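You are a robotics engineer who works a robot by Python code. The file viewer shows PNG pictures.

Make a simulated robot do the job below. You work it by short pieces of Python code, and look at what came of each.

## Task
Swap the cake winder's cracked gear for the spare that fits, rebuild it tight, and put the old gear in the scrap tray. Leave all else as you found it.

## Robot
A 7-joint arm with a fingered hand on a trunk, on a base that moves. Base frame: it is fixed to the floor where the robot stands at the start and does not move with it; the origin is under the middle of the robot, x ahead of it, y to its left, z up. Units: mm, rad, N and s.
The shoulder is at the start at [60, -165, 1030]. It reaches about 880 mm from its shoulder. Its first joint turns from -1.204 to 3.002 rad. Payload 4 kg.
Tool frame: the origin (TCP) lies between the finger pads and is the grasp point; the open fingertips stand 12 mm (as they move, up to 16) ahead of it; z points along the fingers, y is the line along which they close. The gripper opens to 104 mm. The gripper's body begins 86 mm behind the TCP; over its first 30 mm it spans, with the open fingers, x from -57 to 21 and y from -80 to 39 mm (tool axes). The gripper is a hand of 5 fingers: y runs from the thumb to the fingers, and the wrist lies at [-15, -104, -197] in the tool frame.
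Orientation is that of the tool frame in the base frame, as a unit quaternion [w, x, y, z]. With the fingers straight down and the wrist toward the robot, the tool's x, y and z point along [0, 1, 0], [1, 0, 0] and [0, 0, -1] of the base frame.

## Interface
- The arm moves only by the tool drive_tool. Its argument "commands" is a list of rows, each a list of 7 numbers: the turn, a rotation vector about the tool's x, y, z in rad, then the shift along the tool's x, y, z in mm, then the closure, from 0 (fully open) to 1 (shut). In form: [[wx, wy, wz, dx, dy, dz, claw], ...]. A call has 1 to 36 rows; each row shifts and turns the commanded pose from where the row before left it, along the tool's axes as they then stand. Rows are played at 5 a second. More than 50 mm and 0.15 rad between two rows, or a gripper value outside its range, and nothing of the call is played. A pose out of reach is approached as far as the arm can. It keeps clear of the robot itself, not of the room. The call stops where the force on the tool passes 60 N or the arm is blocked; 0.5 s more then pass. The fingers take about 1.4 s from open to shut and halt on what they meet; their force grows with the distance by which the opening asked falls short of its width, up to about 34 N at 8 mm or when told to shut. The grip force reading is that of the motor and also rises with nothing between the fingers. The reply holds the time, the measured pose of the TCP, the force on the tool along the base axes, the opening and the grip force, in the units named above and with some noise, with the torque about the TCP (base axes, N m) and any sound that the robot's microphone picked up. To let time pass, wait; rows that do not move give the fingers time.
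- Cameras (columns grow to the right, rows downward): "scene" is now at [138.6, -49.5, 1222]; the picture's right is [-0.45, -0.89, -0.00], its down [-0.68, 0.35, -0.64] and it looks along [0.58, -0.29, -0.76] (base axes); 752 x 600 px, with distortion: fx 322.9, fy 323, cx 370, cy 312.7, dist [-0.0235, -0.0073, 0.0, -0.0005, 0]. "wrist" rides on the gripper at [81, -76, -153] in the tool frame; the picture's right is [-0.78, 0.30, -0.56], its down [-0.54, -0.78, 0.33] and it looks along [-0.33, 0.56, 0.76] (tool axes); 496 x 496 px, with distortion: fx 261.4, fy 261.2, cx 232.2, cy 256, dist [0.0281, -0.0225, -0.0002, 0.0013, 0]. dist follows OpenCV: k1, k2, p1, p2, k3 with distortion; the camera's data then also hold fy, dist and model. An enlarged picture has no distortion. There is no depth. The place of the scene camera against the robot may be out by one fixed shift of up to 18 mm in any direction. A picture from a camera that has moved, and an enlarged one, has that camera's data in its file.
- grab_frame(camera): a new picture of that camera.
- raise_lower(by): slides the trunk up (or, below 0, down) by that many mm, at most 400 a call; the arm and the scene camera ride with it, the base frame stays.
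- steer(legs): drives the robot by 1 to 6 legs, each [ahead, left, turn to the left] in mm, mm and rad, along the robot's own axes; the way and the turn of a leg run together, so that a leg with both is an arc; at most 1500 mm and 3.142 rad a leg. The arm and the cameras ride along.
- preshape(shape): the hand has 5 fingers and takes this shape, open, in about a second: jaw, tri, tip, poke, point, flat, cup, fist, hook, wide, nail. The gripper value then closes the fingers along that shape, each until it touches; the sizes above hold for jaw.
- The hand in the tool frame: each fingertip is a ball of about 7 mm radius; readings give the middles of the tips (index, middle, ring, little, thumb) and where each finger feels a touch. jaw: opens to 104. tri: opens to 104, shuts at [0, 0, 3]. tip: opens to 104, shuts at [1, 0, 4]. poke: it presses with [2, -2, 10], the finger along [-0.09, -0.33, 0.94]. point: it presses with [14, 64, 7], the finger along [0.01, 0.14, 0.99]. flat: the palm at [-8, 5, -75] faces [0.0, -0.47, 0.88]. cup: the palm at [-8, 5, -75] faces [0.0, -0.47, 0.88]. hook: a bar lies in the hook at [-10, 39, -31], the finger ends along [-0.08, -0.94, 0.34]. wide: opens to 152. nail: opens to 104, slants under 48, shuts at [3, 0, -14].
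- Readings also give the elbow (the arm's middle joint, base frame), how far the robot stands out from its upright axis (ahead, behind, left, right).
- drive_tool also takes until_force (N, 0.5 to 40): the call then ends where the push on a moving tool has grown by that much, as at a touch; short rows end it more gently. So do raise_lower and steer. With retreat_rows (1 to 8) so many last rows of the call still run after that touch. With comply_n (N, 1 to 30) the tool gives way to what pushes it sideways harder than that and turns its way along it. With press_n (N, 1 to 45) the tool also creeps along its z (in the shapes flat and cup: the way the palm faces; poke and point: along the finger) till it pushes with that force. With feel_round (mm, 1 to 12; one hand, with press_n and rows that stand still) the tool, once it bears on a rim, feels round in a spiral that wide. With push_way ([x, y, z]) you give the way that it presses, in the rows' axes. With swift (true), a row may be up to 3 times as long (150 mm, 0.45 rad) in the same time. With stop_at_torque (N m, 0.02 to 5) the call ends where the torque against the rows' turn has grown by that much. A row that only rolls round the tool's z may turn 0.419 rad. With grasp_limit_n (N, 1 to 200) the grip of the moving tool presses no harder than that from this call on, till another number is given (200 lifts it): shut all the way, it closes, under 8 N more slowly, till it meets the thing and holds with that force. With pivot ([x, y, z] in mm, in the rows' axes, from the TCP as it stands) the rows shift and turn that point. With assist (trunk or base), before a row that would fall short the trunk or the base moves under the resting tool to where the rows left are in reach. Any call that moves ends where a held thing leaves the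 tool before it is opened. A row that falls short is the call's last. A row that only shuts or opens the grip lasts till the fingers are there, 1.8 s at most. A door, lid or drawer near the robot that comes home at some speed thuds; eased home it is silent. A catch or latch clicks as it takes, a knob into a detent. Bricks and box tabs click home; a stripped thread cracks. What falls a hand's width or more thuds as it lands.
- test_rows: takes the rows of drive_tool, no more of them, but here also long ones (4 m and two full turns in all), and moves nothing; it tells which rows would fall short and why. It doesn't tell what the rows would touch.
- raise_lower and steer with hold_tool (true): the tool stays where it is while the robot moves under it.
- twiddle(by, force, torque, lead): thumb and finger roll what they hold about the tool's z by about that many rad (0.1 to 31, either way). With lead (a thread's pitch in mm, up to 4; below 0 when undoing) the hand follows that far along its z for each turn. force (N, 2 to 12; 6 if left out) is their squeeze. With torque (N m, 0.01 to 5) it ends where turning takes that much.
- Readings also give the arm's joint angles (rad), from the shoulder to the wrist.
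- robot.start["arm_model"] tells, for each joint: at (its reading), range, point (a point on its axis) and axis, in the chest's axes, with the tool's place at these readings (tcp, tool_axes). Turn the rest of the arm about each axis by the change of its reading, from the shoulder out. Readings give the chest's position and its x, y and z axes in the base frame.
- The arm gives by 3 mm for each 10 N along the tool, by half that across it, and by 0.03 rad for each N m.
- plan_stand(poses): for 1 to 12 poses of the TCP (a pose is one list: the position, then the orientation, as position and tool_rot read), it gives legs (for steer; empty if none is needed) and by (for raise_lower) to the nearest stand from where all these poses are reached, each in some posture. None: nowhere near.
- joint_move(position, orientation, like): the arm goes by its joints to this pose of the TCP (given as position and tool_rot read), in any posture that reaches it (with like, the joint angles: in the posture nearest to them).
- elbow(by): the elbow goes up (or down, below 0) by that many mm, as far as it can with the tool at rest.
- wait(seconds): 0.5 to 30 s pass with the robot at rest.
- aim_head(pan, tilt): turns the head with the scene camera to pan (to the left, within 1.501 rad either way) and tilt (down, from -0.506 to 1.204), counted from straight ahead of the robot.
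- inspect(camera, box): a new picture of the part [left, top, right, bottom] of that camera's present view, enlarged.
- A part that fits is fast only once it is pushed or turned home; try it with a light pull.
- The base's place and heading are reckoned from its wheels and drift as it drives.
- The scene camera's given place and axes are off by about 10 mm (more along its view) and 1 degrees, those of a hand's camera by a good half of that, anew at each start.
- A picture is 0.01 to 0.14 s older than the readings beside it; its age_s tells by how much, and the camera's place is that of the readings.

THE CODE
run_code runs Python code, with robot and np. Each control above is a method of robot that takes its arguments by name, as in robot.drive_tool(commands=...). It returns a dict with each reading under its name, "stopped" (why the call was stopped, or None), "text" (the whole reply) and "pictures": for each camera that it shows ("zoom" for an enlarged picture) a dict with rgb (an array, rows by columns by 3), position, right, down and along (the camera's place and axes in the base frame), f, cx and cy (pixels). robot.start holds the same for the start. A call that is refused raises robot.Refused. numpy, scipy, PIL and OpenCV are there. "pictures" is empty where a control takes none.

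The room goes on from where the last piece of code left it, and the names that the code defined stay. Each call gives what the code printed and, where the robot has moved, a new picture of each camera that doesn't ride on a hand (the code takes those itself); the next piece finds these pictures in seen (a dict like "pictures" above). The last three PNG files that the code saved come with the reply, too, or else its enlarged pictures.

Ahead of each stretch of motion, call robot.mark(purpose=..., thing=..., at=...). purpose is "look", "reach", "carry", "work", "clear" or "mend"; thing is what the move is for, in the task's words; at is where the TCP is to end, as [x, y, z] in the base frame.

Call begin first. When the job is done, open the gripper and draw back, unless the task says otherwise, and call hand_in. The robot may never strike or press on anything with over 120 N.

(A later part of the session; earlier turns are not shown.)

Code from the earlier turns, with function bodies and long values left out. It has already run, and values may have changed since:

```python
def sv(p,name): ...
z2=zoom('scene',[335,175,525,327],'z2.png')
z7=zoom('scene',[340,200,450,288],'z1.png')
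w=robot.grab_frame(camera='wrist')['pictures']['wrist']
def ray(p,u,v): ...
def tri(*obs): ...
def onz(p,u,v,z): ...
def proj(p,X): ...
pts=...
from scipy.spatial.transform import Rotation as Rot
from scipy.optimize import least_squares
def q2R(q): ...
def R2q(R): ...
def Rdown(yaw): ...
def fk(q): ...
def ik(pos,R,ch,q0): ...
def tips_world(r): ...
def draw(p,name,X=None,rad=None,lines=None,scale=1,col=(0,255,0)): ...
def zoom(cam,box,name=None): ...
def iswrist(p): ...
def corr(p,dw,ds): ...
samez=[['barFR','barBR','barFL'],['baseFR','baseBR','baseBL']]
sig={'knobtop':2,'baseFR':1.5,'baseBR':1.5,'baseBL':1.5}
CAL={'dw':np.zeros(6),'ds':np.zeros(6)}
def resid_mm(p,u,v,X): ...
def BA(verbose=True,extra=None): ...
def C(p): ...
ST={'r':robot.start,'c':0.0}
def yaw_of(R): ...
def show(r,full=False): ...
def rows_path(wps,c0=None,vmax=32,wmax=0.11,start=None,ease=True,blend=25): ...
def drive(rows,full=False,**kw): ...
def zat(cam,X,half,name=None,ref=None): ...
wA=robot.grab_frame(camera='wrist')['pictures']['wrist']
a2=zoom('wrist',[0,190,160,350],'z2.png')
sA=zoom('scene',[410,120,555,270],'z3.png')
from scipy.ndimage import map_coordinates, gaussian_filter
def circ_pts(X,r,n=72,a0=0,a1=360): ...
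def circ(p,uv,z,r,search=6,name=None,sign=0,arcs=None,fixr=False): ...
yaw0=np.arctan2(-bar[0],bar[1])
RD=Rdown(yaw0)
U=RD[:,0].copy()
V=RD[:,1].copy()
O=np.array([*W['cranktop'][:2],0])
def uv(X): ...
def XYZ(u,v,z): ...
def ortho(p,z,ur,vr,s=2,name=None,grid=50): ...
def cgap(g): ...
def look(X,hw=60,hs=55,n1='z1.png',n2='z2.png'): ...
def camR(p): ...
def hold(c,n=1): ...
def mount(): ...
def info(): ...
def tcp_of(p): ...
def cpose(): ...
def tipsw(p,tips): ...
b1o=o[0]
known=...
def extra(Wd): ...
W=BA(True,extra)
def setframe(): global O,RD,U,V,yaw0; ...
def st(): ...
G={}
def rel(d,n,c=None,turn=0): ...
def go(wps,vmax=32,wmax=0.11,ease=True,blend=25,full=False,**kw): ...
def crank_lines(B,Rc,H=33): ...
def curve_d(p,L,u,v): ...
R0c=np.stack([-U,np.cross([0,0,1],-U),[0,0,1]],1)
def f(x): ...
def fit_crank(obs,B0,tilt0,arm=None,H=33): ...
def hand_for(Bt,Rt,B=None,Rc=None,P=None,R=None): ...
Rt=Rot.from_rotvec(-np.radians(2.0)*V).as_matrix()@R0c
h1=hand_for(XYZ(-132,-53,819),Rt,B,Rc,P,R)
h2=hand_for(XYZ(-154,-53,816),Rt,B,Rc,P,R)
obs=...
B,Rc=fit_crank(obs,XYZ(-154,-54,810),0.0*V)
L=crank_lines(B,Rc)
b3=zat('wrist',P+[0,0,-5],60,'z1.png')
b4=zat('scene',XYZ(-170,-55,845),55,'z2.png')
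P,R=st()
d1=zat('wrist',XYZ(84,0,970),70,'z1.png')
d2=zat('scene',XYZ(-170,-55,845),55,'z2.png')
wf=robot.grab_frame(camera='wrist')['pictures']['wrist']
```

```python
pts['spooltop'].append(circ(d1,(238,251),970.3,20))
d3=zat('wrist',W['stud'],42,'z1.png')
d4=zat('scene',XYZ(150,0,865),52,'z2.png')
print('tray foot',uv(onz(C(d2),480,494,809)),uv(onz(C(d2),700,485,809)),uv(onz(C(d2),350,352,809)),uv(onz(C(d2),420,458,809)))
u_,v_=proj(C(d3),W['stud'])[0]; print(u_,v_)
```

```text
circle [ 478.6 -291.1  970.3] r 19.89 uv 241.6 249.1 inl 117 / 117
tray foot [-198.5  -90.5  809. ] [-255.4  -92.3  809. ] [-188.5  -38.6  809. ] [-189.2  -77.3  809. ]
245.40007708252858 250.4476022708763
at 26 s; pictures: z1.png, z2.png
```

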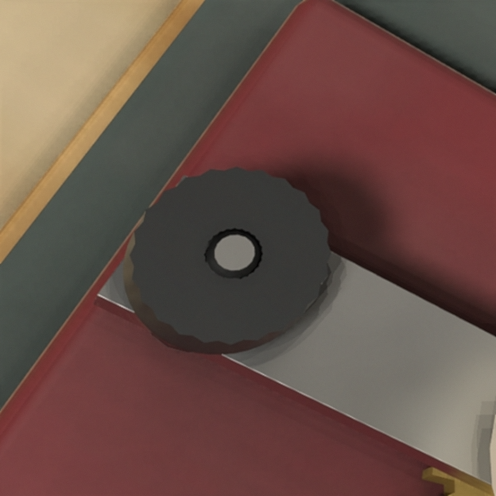

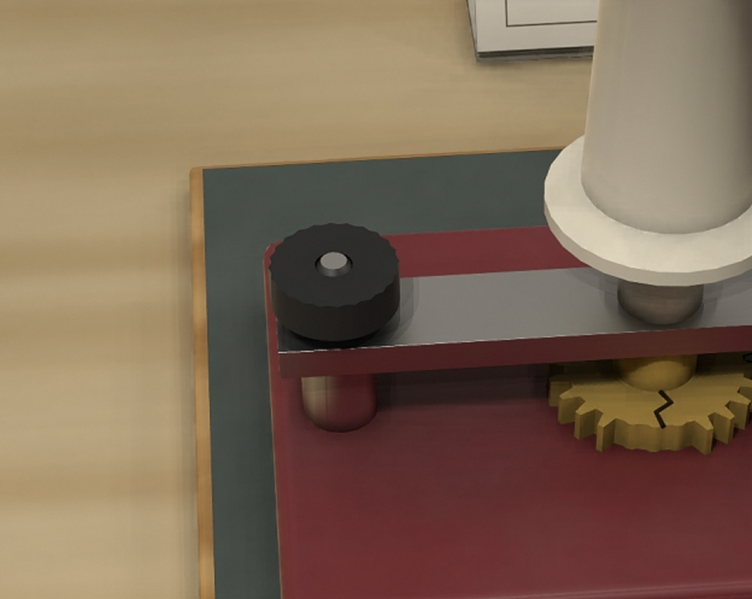

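```python
pts['stud']+= [circ(d3,(235,252),877.6,3,search=4),circ(d4,(333,261),877.6,3,search=3)]
pts['barFL']+=[(d3,97,294),(d4,279,352)]
W=BA(True,extra)
print(ST['r']['text'])
```

```text
circle [ 508.2 -222.   877.6] r 2.99 uv 234.4 252.1 inl 120 / 120
circle [ 508.7 -223.4  877.6] r 2.99 uv 333.2 260.2 inl 120 / 120
dw [ 4.451 -0.926 -1.492] [-0.137  0.494 -0.614] [0.434 0.376 0.809] 
ds [ 7.249 13.123 -5.141] [0.121 0.326 0.358] [1.628 1.455 1.114] cost 27.324994964393532
stud [ 507.5 -222.8  876.6] [0.5 0.5 0.8] [0.1, 0.2, 0.6, 0.7, 0.1]
spooltop [ 478.2 -291.8  969.6] [0.4 0.5 0.6] [0.1, 0.2, 0.2, 0.2]
cranktop [ 445.4 -370.1  895.2] [0.3 0.4 0.6] [0.2, 0.2, 0.4, 0.1, 0.1]
pin [ 416.6 -440.7  869.6] [0.8 0.8 1.1] [0.1, 0.1]
barFR [ 400.1 -449.4  861.3] [0.6 0.7 0.8] [0.2, 0.2]
barBR [ 421.9 -459.1  861.4] [0.7 0.7 0.8] [0.3, 0.3]
barFL [ 501.6 -205.3  861.1] [0.5 0.6 0.8] [0.2, 0.8, 0.7, 0.2]
knobtop [ 431.2 -404.9  926.7] [3.8 3.1 4. ] [0.0, 0.0]
spare1 [ 441.2 -569.4  830.5] [1.5 1.8 2. ] [0.0, 0.0]
baseFR [ 348.  -427.1  831.8] [1.6 1.9 2.3] [1.5, 1.1]
baseBR [ 471.6 -480.7  831.5] [1.5 1.8 2.1] [0.6, 0.7, 0.3]
baseBL [ 573.5 -234.9  830.6] [2.1 1.  2.2] [1.3, 0.6, 0.6]
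matBL [ 638.6 -242.6  808.3] [1.6 0.6 1.7] [0.1, 0.1]
crackend [ 458.  -283.8  840. ] [0.7 0.6 1. ] [0.3, 0.3]
known [[1.3, 0.8], [0.6, 0.0], [-1.0, -0.1], [-1.3, 0.9], [-1.5, 1.4], [-0.5, 0.0], [-0.5, 1.5], [-0.3, -1.2], [0.2, -0.0], [0.7, -1.2], [-0.6, -2.0], [-0.1, 0.1], [0.5, -0.0], [0.8, -0.0], [-0.0, -0.6], [-0.9, -0.3], [1.0, 0.2]]
time_s: 25.8
position: [480.6, -291.4, 1003.8]
tool_rot: [0.0, 0.835, 0.55, 0.0]
contact_force: [0.0, 0.4, 0.3]
moment: [0.01, 0.03, 0.0]
finger_gap: 64.0
finger_force: 0.1
shape: tri
fingertips: [[9.0, 40.3, 4.6], [-7.2, 39.3, 4.2], [-24.8, -6.5, -55.0], [-35.9, -9.1, -61.9], [-0.4, -40.8, 2.2]]
joint angles: [-0.642, 1.936, 1.072, 2.066, 1.414, -1.525, 1.182]
elbow: [149.7, -476.1, 1130.4]
joints allow a turn about the tool's z of: [1.92, -3.142]
trunk travel left (down, up): [-525.0, 385.0]
robot x, y, heading: [-2.0, -1.4, -0.001]
stands out: [544.0, 240.0, 240.0, 555.0]
chest position: [2.5, -2.9, 1029.0]
chest axes: [[1.0, 0.0001, -0.0019], [0.0, 1.0, 0.0032], [0.0019, -0.0032, 1.0]]
head pan, tilt: [-0.469, 0.867]
at 26 s; pictures: none, as the robot has not moved
```

```python
def vkey(p): return tuple(np.round(p['position'],1))
VO={}
def BA2(verbose=True):
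    names=list(pts); X0=np.array([W[k] if k in W else tri(*[(C(p),u,v) for p,u,v in pts[k]])[0] for k in names])
    keys=sorted({vkey(p) for k in names for p,u,v in pts[k] if iswrist(p)}|{vkey(q) for *_,q in KN}|{vkey(q) for k,q,t in GR2})
    nk=len(keys)
    def f(x):
        dw,ds=x[:6],x[6:12]; off=dict(zip(keys,x[12:12+3*nk].reshape(-1,3))); X=x[12+3*nk:].reshape(-1,3); cache={}
        def C_(p):
            if id(p) not in cache:
                q=corr(p,dw,ds)
                if iswrist(p): q['position']=q['position']+off[vkey(p)]
                cache[id(p)]=q
            return cache[id(p)]
        r=[dw[:3]/4,dw[3:]/0.008,ds[:3]/12,ds[3:]/0.015,x[12:12+3*nk]/0.8]
        for k,Xk in zip(names,X):
            for p,u,v in pts[k]: r.append(resid_mm(C_(p),u,v,Xk)/sig.get(k,0.3))
        for p,u,v,Xk,s,q in KN: r.append(resid_mm(C_(p),u,v,Xk+off[vkey(q)])/s)
        for g in samez:
            z=np.array([X[names.index(k),2] for k in g]); r.append((z-z.mean())/max(sig.get(k,0.35) for k in g))
        for k,q,t in GR2:
            P,R=tcp_of(q); r.append((X[names.index(k)]-(P+R@np.array(t)+off[vkey(q)]))[:2]/0.5)
        return np.concatenate(r)
    x0=np.r_[CAL['dw'],CAL['ds'],np.zeros(3*nk),X0.ravel()]
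    s=least_squares(f,x0,x_scale=np.r_[[1,1,1,.003,.003,.003]*2,np.ones(len(x0)-12)],loss='soft_l1',f_scale=2)
    CAL['dw'],CAL['ds']=s.x[:6],s.x[6:12]; X=s.x[12+3*nk:].reshape(-1,3)
    VO.update(dict(zip(keys,s.x[12:12+3*nk].reshape(-1,3))))
    if verbose:
        print('dw',CAL['dw'][:3],np.degrees(CAL['dw'][3:]),'\nds',CAL['ds'][:3],np.degrees(CAL['ds'][3:]),'cost',s.cost)
        for k in keys: print([float(a) for a in k],VO[k].round(1))
    return dict(zip(names,X))
KN=[(*k,q) for k,q in zip(known,[w]*8+[wA]*6+[b1o]*3)]
GR2=[('cranktop',pts['cranktop'][-1][0],(-0.5,-1.2,0))]
W=BA2(); setframe(); print(np.degrees(yaw0),O)
for k in W: print(k,uv(W[k]))
print([p['position'] for p in (z2,sA,d4)])
o=circ(d1,(238,251),W['spooltop'][2],20); print(uv(onz(C(d1),o[1],o[2],W['spooltop'][2])))
```

```text
dw [ 6.201 -0.582 -0.57 ] [-0.058  0.049 -0.276] 
ds [ 8.216 10.186 -5.892] [-0.101  0.126  0.663] cost 17.257070116405018
[205.7, -314.7, 1190.2] [ 0.2 -0.4  0. ]
[406.8, -265.3, 1119.7] [-0.   0.4  0.2]
[408.1, -265.0, 1039.6] [-0.1  0.7  0.1]
[408.2, -264.7, 1039.5] [-0.1  0.4 -0.3]
[442.1, -186.3, 1157.3] [ 0.1 -1.1 -0. ]
-22.943551983449836 [ 445.451 -369.54     0.   ]
stud [159.7   0.3 877.9]
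spooltop [ 84.1   0.2 970.3]
cranktop [  0.    0.  895.4]
pin [-75.9   0.3 869.8]
barFR [-90.  -12.  862.1]
barBR [-90.4  11.7 862.2]
barFL [173.6 -11.7 862.1]
knobtop [-37.9   0.4 926.7]
spare1 [-183.7   71.5  830.7]
baseFR [-89.8 -67.9 832. ]
baseBR [-90.8  66.5 831.4]
baseBL [175.   66.1 831.1]
matBL [192.7 127.5 809.8]
crackend [ 84.5 -22.2 841.1]
[array([ 138.6,  -49.5, 1222. ]), array([ 139.5,  -49.3, 1221.9]), array([ 140.2,  -48.6, 1220.7])]
circle [ 478.5 -291.1  970.3] r 19.93 uv 241.6 249.1 inl 117 / 117
[ 85.1  -0.1 970.3]
at 26 s; pictures: none, as the robot has not moved
```

```python
r=go([(XYZ(85.4,0.6,943),RD,cgap(54))],vmax=20); P,R=st(); info()
d1=zat('wrist',XYZ(84,0,955),75,'z1.png')
u_,v_=proj(C(d1),XYZ(85,0,970.3))[0]
o=circ(d1,(u_,v_),970.3,20,search=10); X=onz(C(d1),o[1],o[2],970.3); print('spool in tool',(R.T@(X-P)).round(1))
```

```text
t 27.5 stop None pos [477.9, -292.3, 940.7] yaw -22.84 z [ 0.001  0.003 -1.   ] F [-1.3, 0.4, -0.7] M [0.01, 0.03, -0.01] gap 54.0 ff 0.0
  camTCP uvz [ 83.    0.5 940.7] yaw 0.12 tilt(u,v) 0.000 0.000
['fingertips: [[8.1, 33.7, 3.8], [-8.6, 34.4, 3.9], [-24.8, -6.5, -55.0], [-36.4, -8.7, -62.3], [0.3, -35.2, 4.0]]']
circle [ 478.  -291.1  970.3] r 19.69 uv 289.1 232.8 inl 70 / 72
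spool in tool [  1.9  -1.1 -29.6]
at 27 s; pictures: scene, z1.png
```

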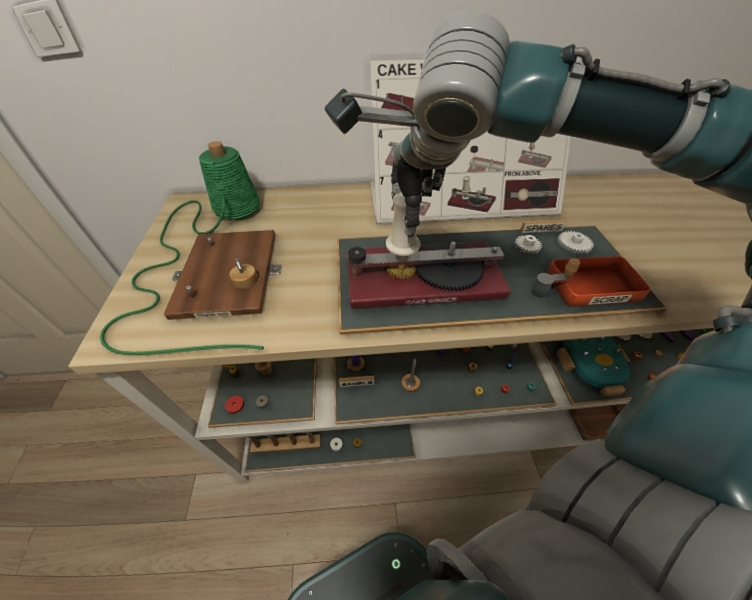

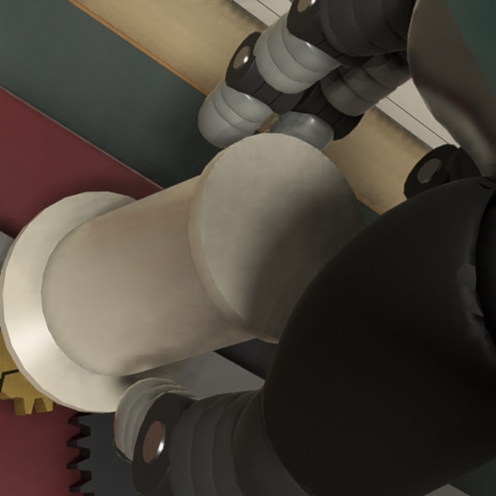

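```python
Xc=C(d1)['position']+(X-C(d1)['position'])*19.93/19.69; print('spool in tool',(R.T@(Xc-P)).round(1))
rows=rel(1.0*U+0.6*V,1,c=cgap(44))
r=drive(rows+hold(1.0),grasp_limit_n=22); info(); G['spool']=st()
d5=zat('wrist',XYZ(84,0,945),80,'z1.png')
```

```text
spool in tool [  1.   -0.2 -28. ]
t 29.0 stop None pos [481.3, -290.7, 941.1] yaw -22.84 z [ 0.001  0.003 -1.   ] F [-0.3, -0.3, -0.6] M [0.02, 0.0, -0.03] gap 29.3 ff 22.2
['fingertips: [[8.2, 18.4, 4.3], [-9.2, 20.0, 4.3], [-25.6, -6.9, -57.0], [-36.2, -8.2, -64.1], [-0.1, -23.6, 3.5]]', 'touch: [[6.2, 16.0, 4.5], [-7.5, 15.8, 4.4], -, -, [-0.9, -19.0, 2.8]]']
  camTCP uvz [ 84.3   2.7 941.5] yaw 0.06 tilt(u,v) -0.002 -0.000
at 29 s; pictures: scene, z1.png
```

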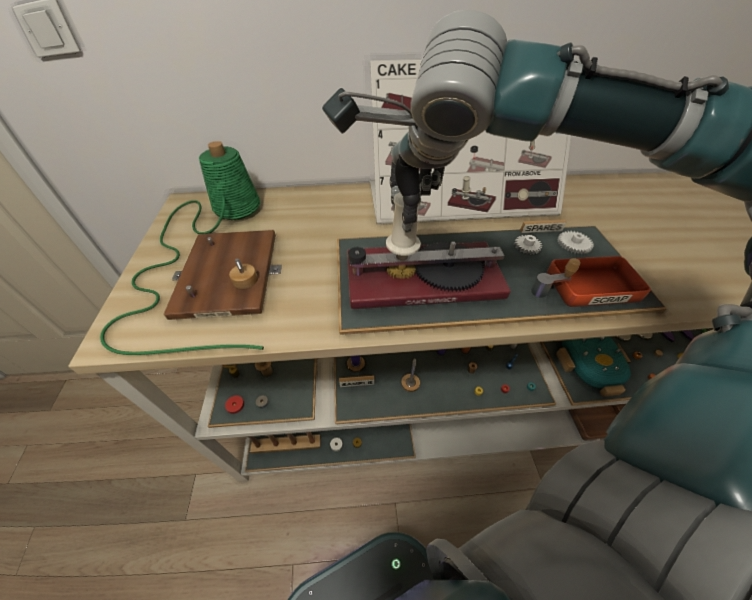

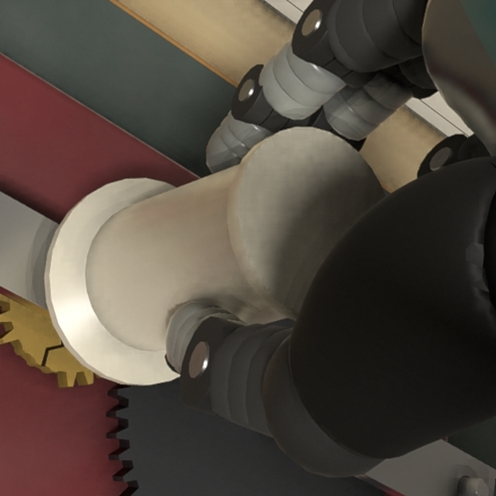

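```python
CMD=[XYZ(84.5,1.4,942.5),RD.copy()]
def pose(): return CMD[0].copy(),CMD[1].copy()
def integ(rows,P,R):
    for w_ in rows:
        P=P+R@np.array(w_[3:6]); R=R@Rot.from_rotvec(w_[:3]).as_matrix()
    return P,R
def meas():
    P,R=cpose(); return (P+np.array(ST['r']['position']))/2,R
def drive(rows,full=False,**kw):
    P0,R0=pose()
    r=robot.drive_tool(commands=rows,**kw); ST['r']=r; ST['c']=rows[-1][6]; show(r,full)
    P1,R1=integ(rows,P0,R0)
    if r['stopped'] or any(k in kw for k in ('press_n','comply_n')):
        Pm,Rm=meas(); d=P1-P0
        if any(k in kw for k in ('comply_n','feel_round')): P1,R1=Pm,Rm
        elif 'press_n' in kw: P1=P1+R1[:,2]*((Pm-P1)@R1[:,2])
        elif np.linalg.norm(d)>0.1:
            d/=np.linalg.norm(d); P1=P0+d*((Pm-P0)@d)
            if Rot.from_matrix(R0.T@R1).magnitude()>0.02: R1=Rm
        else: R1=Rm
    CMD[0],CMD[1]=P1,R1
    return r
def rel(d,n,c=None,turn=0):
    P,R=pose(); c=ST['c'] if c is None else c
    s=R.T@np.array(d,float)/n
    return [[0,0,turn/n,float(s[0]),float(s[1]),float(s[2]),c] for i in range(n)]
def st():
    P,R=cpose(); print('  cmd',uv(CMD[0]),'cam',uv(P),'read',uv(np.array(ST['r']['position'])),'yaw %.2f'%np.degrees(yaw_of(R)-yaw0),'tilt(u,v) %.3f %.3f'%(R[:,2]@U,R[:,2]@V)); return P,R
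robot.mark(purpose='work',thing='spool',at=(CMD[0]+[0,0,42]).round(0).tolist())
r=drive(rel([0,0,6],2)+rel([0,0,36],6),until_force=25); info(); P,R=st()
d6=zat('wrist',P+[0,0,-20],85,'z1.png'); d7=zat('scene',XYZ(84,0,940),85,'z2.png')
```

```text
t 31.2 stop None pos [480.0, -291.1, 984.5] yaw -22.84 z [ 0.001  0.003 -1.   ] F [0.3, 0.0, 0.3] M [-0.03, 0.0, -0.02] gap 25.2 ff 21.8
['fingertips: [[8.6, 18.9, 3.6], [-9.2, 20.0, 4.3], [-24.1, -4.6, -65.9], [-36.5, -4.8, -71.5], [-0.1, -23.6, 3.5]]', 'touch: [[7.0, 15.3, 4.1], [-7.3, 16.2, 3.7], -, -, [-1.0, -19.3, 3.5]]']
  cmd [ 84.5   1.4 984.5] cam [ 86.4   1.7 983.8] read [ 85.7   1.2 984.5] yaw 0.15 tilt(u,v) -0.000 0.001
at 31 s; pictures: scene, z1.png, z2.png
```

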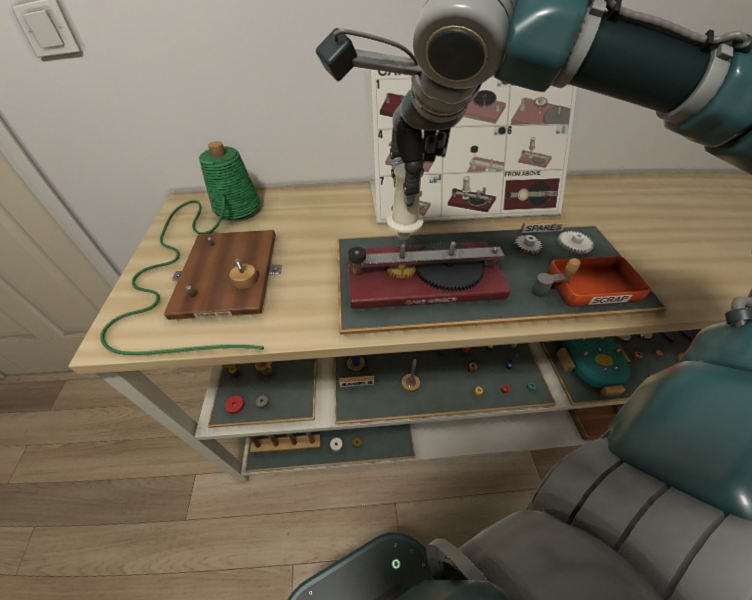

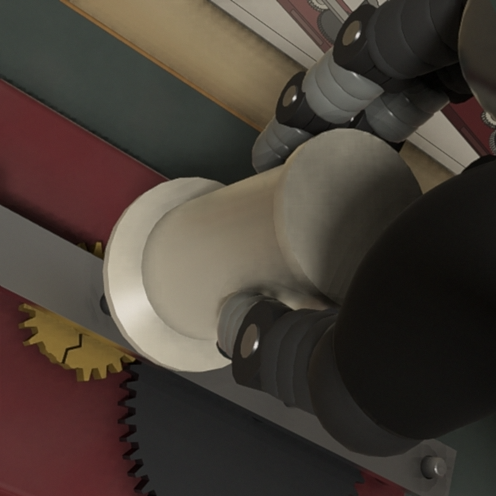

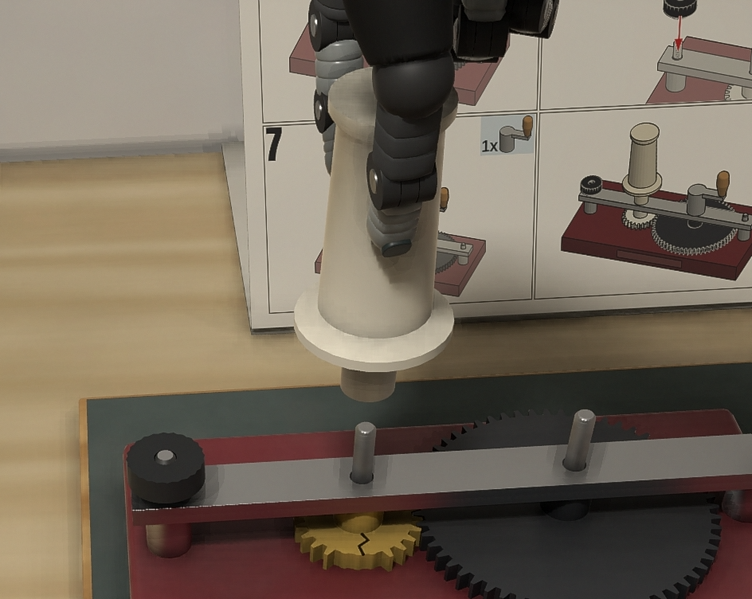

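```python
def snap(p,u,v,n,sr=3):
    if '_s' not in p: p['_s']=np.stack([gaussian_filter(p['rgb'][:,:,i].astype(float),0.8) for i in range(3)],2)
    img=p['_s']; s=np.arange(-sr,sr+.01,0.25); q=np.array([u,v])+s[:,None]*n
    pr=np.stack([map_coordinates(img[:,:,i],[q[:,1],q[:,0]],order=1,mode='nearest') for i in range(3)],1)
    m=np.linalg.norm(pr[4:]-pr[:-4],axis=1); k=m.argmax()
    return tuple(q[k+2]) if m[k]>2 else (u,v)
def normal_at(pc,L,u,v):
    q=proj(pc,L); mid=(q[1:]+q[:-1])/2
    a=q[:-1]; ab=q[1:]-a; t=np.clip((([u,v]-a)*ab).sum(1)/((ab**2).sum(1)+1e-9),0,1)
    k=np.argmin(np.linalg.norm(a+ab*t[:,None]-[u,v],axis=1)); t=ab[k]/np.linalg.norm(ab[k]); return np.array([t[1],-t[0]])
def mfit(model,x0,obs,prior=None,xs=None,sr=3):
    cs={id(p):C(p) for p,_,_ in obs}; x=np.array(x0,float)
    for it in range(2):
        def f(x):
            L=model(x); r=[curve_d(cs[id(p)],L[i],u,v) for p,i,q in obs for u,v in q]
            return np.r_[r,prior(x)] if prior else np.array(r)
        s=least_squares(f,x,x_scale=xs if xs is not None else 1.0,loss='soft_l1'); x=s.x
        if it==0:
            L=model(x); obs=[(p,i,[snap(p,u,v,normal_at(cs[id(p)],L[i],u,v),sr) for u,v in q]) for p,i,q in obs]
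    print('fit rms %.2f max %.1f'%(np.sqrt((s.fun**2).mean()),np.abs(s.fun).max()))
    return x
aa=np.radians(np.linspace(0,360,97)); CC=np.stack([np.cos(aa),np.sin(aa),0*aa],1)
def ring(B,Rc,h,r): return np.array(B)+(r*CC+[0,0,h])@Rc.T
I3=np.eye(3)
# shape while on the shaft
def m0(x): 
    B=XYZ(84.1,0.2,0); return [ring(B,I3,x[0],x[1]),ring(B,I3,x[2],x[3]),ring(B,I3,x[4],x[3]),ring(B,I3,x[4],x[5]),ring(B,I3,970.3,19.93)]
obs=[(z7,0,[(381,388),(395,404),(420,410),(446,403),(458,389)]),
     (z7,1,[(326,333),(370,364),(428,374),(490,361),(530,332)]),
     (z7,2,[(311,285),(325,252),(345,237),(520,250),(540,273),(428,359)]),
     (z7,3,[(350,292),(385,317),(430,325),(480,315),(508,293)]),
     (a2,2,[(240,174),(195,205),(173,263),(195,325),(280,366),(360,346),(407,283)]),
     (a2,3,[(216,268),(235,310),(292,331),(350,315)])]
xs_=mfit(m0,[863,10,888,27,892,20],obs); print(xs_)
draw(C(z7),'z1.png',lines=m0(xs_),scale=1.5)
SP=xs_.copy(); z0=SP[0]
def spool_lines(B,Rc): return [ring(B,Rc,0,SP[1]),ring(B,Rc,SP[2]-z0,SP[3]),ring(B,Rc,SP[4]-z0,SP[3]),ring(B,Rc,SP[4]-z0,SP[5]),ring(B,Rc,970.3-z0,19.93)]
L=spool_lines(XYZ(84.1,0.2,z0+42),I3)
draw(C(d7),'z2.png',lines=L,scale=1.5); draw(C(d6),'z3.png',lines=spool_lines(P+XYZ(84.1,0.2,z0+42)-CMD[0],I3),scale=1.5)
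```

```text
fit rms 3.15 max 10.5
[862.308  10.04  888.433  27.829 892.642  19.125]
at 31 s; pictures: z1.png, z2.png, z3.png
```

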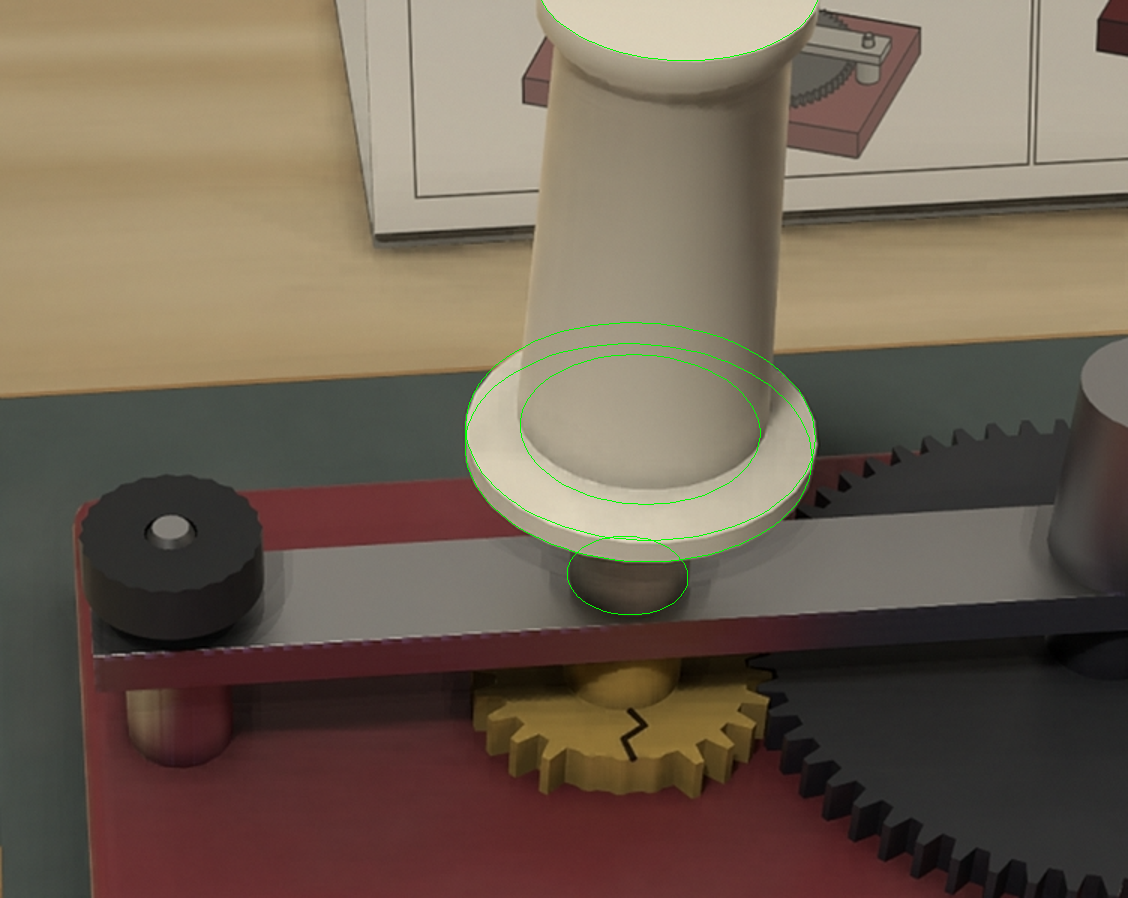

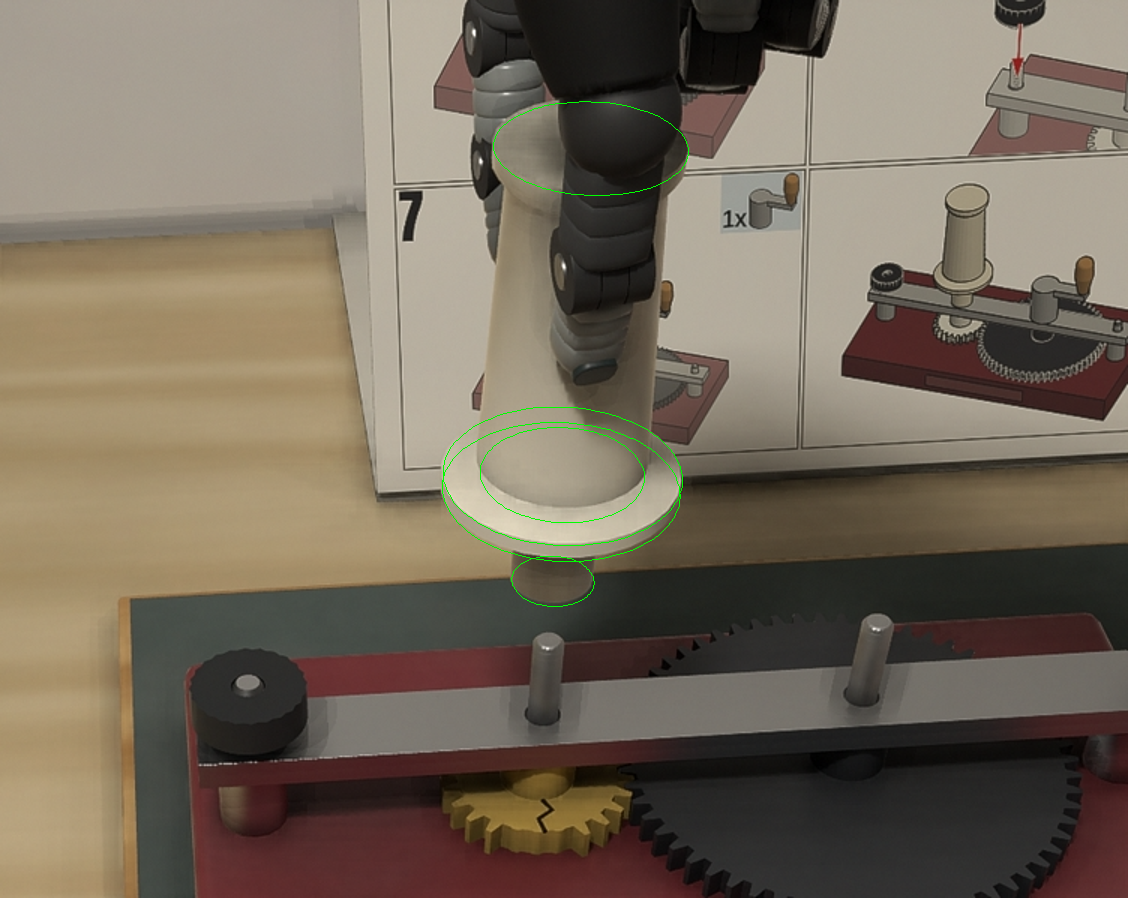

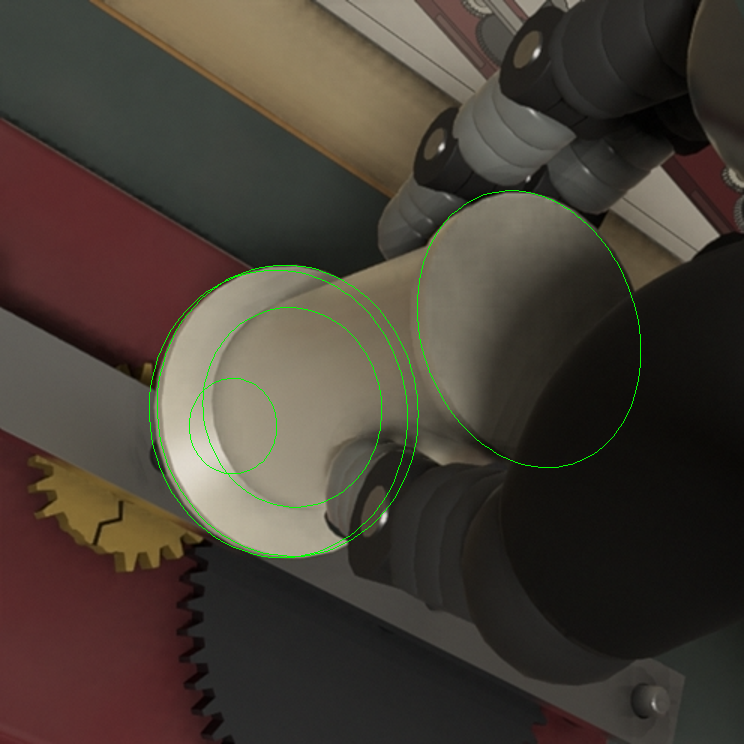

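```python
sc=robot.grab_frame(camera='scene')['pictures']['scene']
print('cone',uv(onz(C(sc),237,208,800)),'board',uv(onz(C(sc),275,233,800)),uv(onz(C(sc),260,315,800)),'latch',uv(onz(C(sc),282,270,800)))
robot.mark(purpose='carry',thing='spool',at=XYZ(245,95,881).round(0).tolist())
r=go([(XYZ(245,95,978),RD,1.0),(XYZ(245,95,888),RD,1.0)],vmax=28,blend=45); st()
r=drive(rel([0,0,-14],8),until_force=1.5); info(); P,R=st()
d6=zat('wrist',P+[0,0,-20],85,'z1.png'); d7=zat('scene',P+[0,0,-35],70,'z2.png')
```

```text
cone [432.7 283.7 800. ] board [331.  175.4 800. ] [331.1 -55.3 800. ] latch [304.4  55.  800. ]
t 34.0 stop None pos [628.8, -180.7, 888.4] yaw -22.84 z [-0.001  0.002 -1.   ] F [-0.1, 0.1, -0.8] M [0.01, -0.06, -0.01] gap 25.1 ff 21.9
  cmd [245.  95. 888.] cam [245.5  97.  888. ] read [245.4  95.2 888.4] yaw 0.18 tilt(u,v) -0.003 0.001
t 35.8 stop stopped in row 6: the force on the tool changed by as much as was asked; the commanded pose now lies on the row's line, as far along as the tool got pos [629.0, -180.0, 881.8] yaw -22.84 z [-0.001  0.002 -1.   ] F [-1.0, -0.5, 0.1] M [-0.01, 0.02, 0.04] gap 25.1 ff 21.9
['fingertips: [[8.6, 18.9, 3.6], [-9.2, 20.0, 4.3], [-24.1, -4.6, -65.9], [-36.5, -4.8, -71.5], [-0.1, -23.6, 3.5]]', 'touch: [[7.0, 14.6, 3.8], [-8.1, 16.9, 3.6], -, -, [-0.6, -18.4, 2.9]]', "stopped in row 6: the force on the tool changed by as much as was asked; the commanded pose now lies on the row's line, as far along as the tool got"]
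  cmd [245.   95.  881.6] cam [246.1  96.3 881.4] read [246.1  95.1 881.8] yaw 0.11 tilt(u,v) -0.002 0.001
at 36 s; pictures: scene, z1.png, z2.png
```

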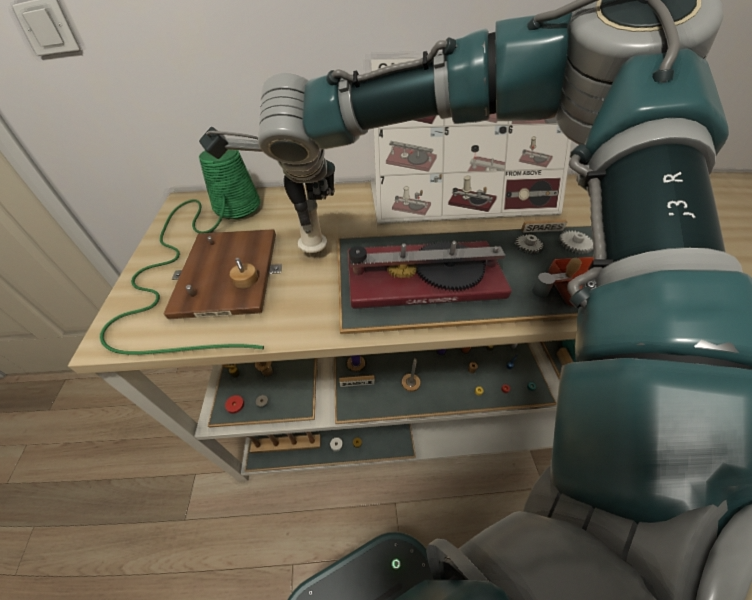

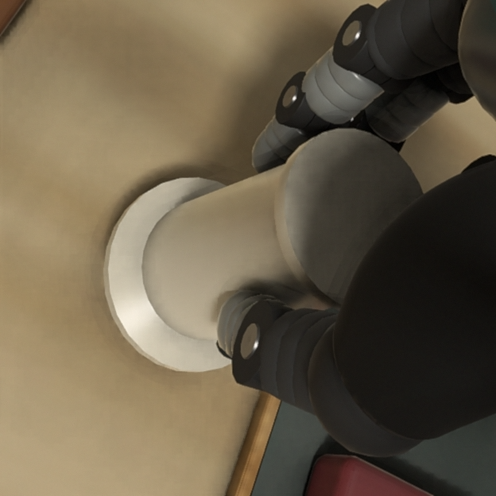

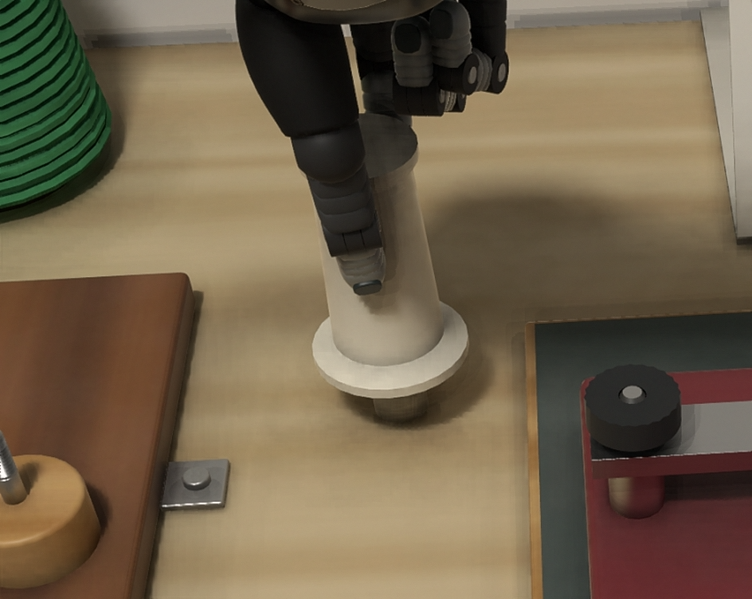

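```python
G['spool_park']=pose()
robot.mark(purpose='clear',thing='spool',at=(CMD[0]+[0,0,55]).round(0).tolist())
r=drive(hold(0.74)+hold(0.66)+hold(0.5)); info(); P,R=st()
d6=zat('wrist',P+[0,0,-20],85,'z1.png'); d7=zat('scene',P+[0,0,-35],70,'z2.png')
```

```text
t 37.7 stop None pos [629.0, -180.0, 882.0] yaw -22.84 z [ 0.001  0.003 -1.   ] F [-0.3, 0.3, 0.1] M [-0.05, 0.0, 0.01] gap 51.9 ff 0.1
['mean force: [0.12, 0.06, -0.02]', 'fingertips: [[7.2, 32.9, 4.0], [-8.7, 34.0, 3.4], [-25.1, -7.9, -57.0], [-36.0, -8.0, -61.2], [-0.1, -33.8, 2.6]]']
  cmd [245.   95.  881.6] cam [246.1  96.3 881.5] read [246.1  95.1 882. ] yaw 0.11 tilt(u,v) -0.001 0.001
at 38 s; pictures: scene, z1.png, z2.png
```

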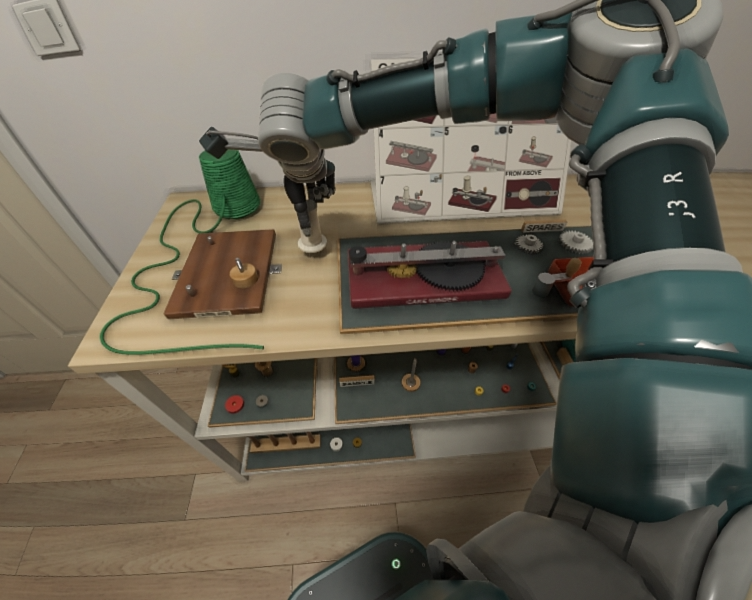

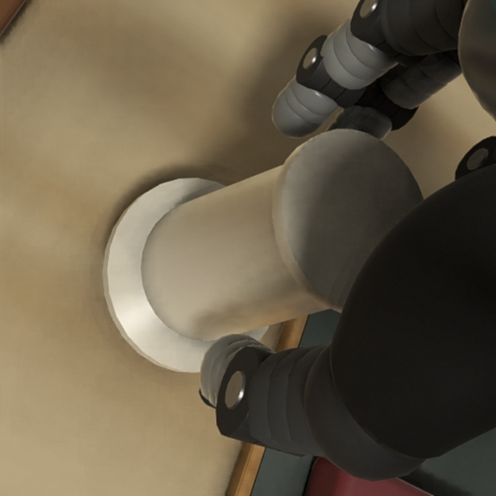

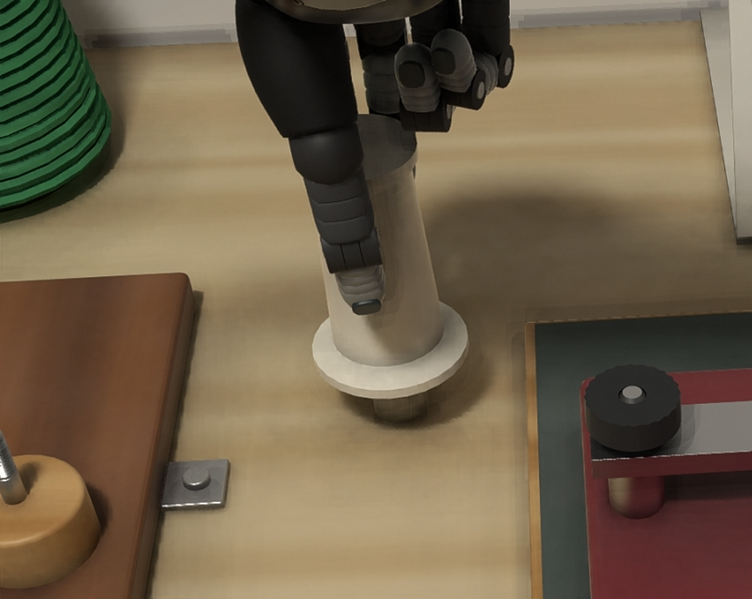

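```python
robot.mark(purpose='reach',thing='thumb nut',at=XYZ(160,0.5,875).round(0).tolist())
r=go([(XYZ(245,95,945),RD,cgap(70)),(XYZ(160,0.5,940),RD,cgap(90)),(XYZ(160,0.5,915),RD,cgap(100))],vmax=28,blend=18)
r=robot.preshape(shape='tip'); ST['r']=r; ST['c']=0.0; show(r); info(); P,R=st()
n1=zat('wrist',W['stud'],42,'z1.png'); n2=zat('scene',XYZ(190,20,870),75,'z2.png')
```

```text
t 40.4 stop None pos [508.6, -221.5, 916.2] yaw -22.84 z [ 0.  0. -1.] F [0.5, -0.8, 0.4] M [0.04, -0.02, 0.03] gap 94.9 ff 0.1
t 41.2 stop None pos [508.5, -221.7, 916.1] yaw -22.84 z [ 0.001  0.003 -1.   ] F [0.3, -0.5, 0.0] M [0.0, 0.01, 0.0] gap 94.8 ff 0.0
['fingertips: [[-0.5, 53.4, 4.3], [-9.2, -3.5, -46.2], [-25.1, -7.1, -55.5], [-36.0, -8.0, -61.2], [0.3, -58.8, 2.3]]']
  cmd [160.    0.5 915. ] cam [159.7   0.5 914.7] read [160.7   0.4 916.1] yaw 0.16 tilt(u,v) -0.000 0.001
at 44 s; pictures: scene, z1.png, z2.png
```

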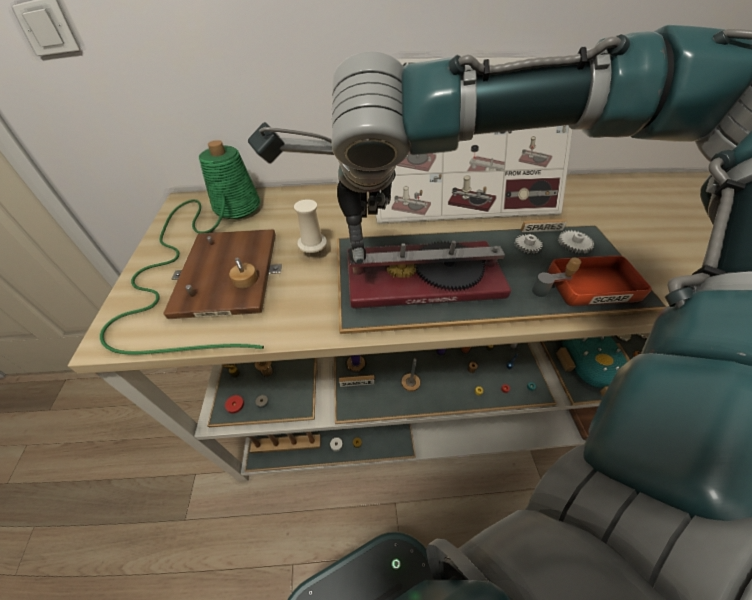

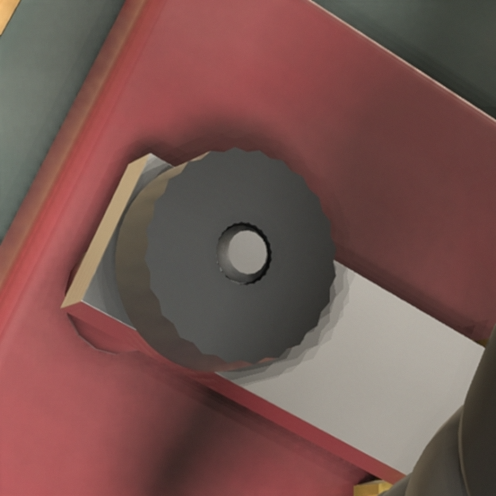

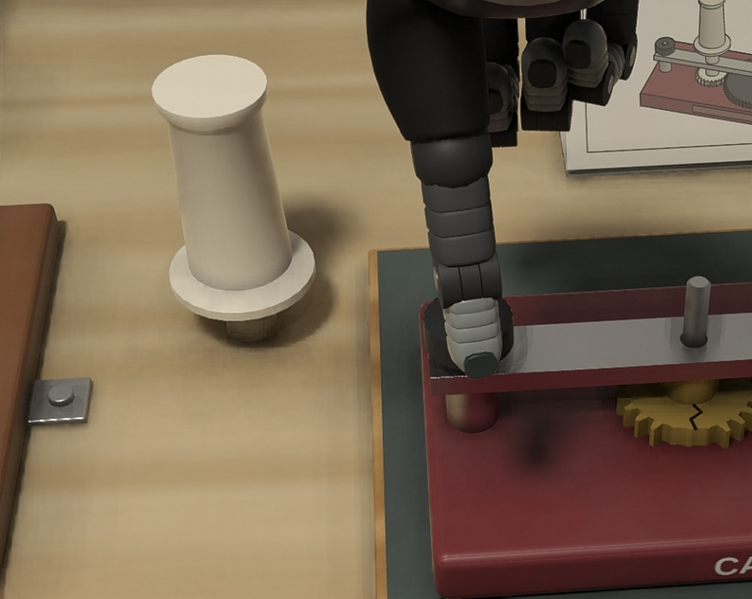

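```python
o=circ(n1,(249,252),877.9,3,search=4); pts['stud'].append(o)
X=onz(C(n1),o[1],o[2],877.9); print('stud',uv(X),'in tool',(R.T@(X-P)).round(1))
pts['barFL'].append((n1,82,300)); pts['barBL']=[(n1,150,153)]
del pts['barBL']
print('bar corners',uv(onz(C(n1),82,300,862.1)),uv(onz(C(n1),150,153,862.1)),uv(onz(C(n1),62,305,854.1)))
def m1(x):
    B=XYZ(x[0],x[1],0); return [ring(B,I3,x[2],x[3]),ring(B,I3,x[4],x[3])]
obs=[(n1,0,[(235,148),(290,168),(328,220),(334,280),(305,337),(255,364),(200,352),(160,310),(146,250),(165,188)]),
     (n1,1,[(117,250),(125,300),(150,345),(185,367),(125,210)]),
     (d4,0,[(270,262),(300,232),(345,223),(390,243),(398,270),(370,298),(330,305),(285,290)]),
     (d4,1,[(280,318),(305,335),(335,339),(370,333),(395,314)])]
xn=mfit(m1,[159.7,0.3,876,15,866],obs); print(xn)
draw(C(n1),'z1.png',lines=m1(xn),scale=1.5); draw(C(d4),'z2.png',lines=m1(xn),scale=1.5)
```

```text
circle [ 507.8 -222.5  877.9] r 3.00 uv 247.3 251.7 inl 120 / 120
stud [159.7   0.1 877.9] in tool [-0.  -0.4 36.8]
bar corners [173.6 -11.8 862.1] [173.7  11.9 862.1] [173.6 -11.3 854.1]
fit rms 1.36 max 5.1
[159.766  -0.08  877.126  14.706 866.88 ]
at 44 s; pictures: z1.png, z2.png
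```

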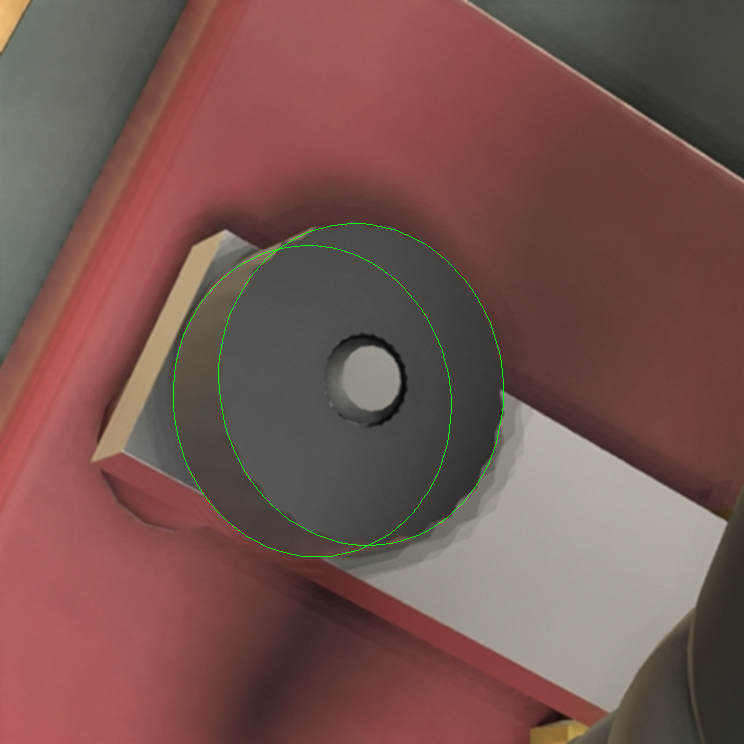

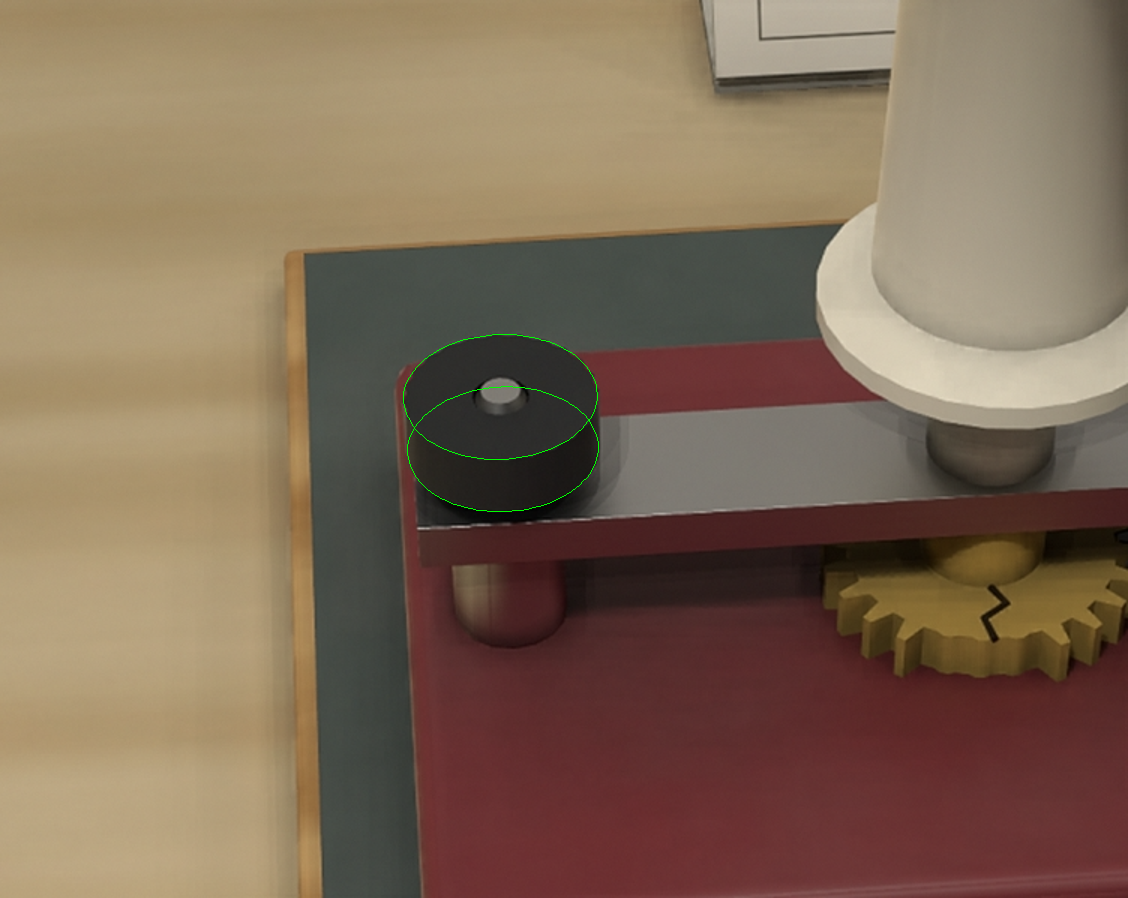

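```python
r=go([(XYZ(160,0.3,875.7),RD,cgap(42))],vmax=16); P,R=st(); info()
n3=zat('wrist',W['stud'],42,'z1.png'); s3=zat('scene',W['stud'],52)
u_,v_=proj(C(n3),W['stud'])[0]; o=circ(n3,(u_,v_),877.9,3,search=9); X=onz(C(n3),o[1],o[2],877.9); print('stud in tool',(R.T@(X-P)).round(1))
```

```text
t 48.0 stop None pos [510.8, -221.5, 875.9] yaw -22.84 z [ 0.  0. -1.] F [0.4, -0.1, 0.4] M [-0.01, 0.0, -0.03] gap 44.0 ff 7.5
  cmd [160.    0.3 875.7] cam [161.8   2.3 875.6] read [161.8   2.5 875.9] yaw 0.02 tilt(u,v) -0.003 0.000
['fingertips: [[0.0, 28.5, 3.2], [-9.4, -4.5, -47.5], [-25.1, -7.1, -55.5], [-36.0, -8.0, -61.2], [-0.3, -30.3, 3.2]]']
circle [ 508.7 -221.5  877.9] r 3.00 uv 240.3 243.1 inl 110 / 110
stud in tool [-0.9 -1.8 -2.3]
at 48 s; pictures: scene, z1.png
```

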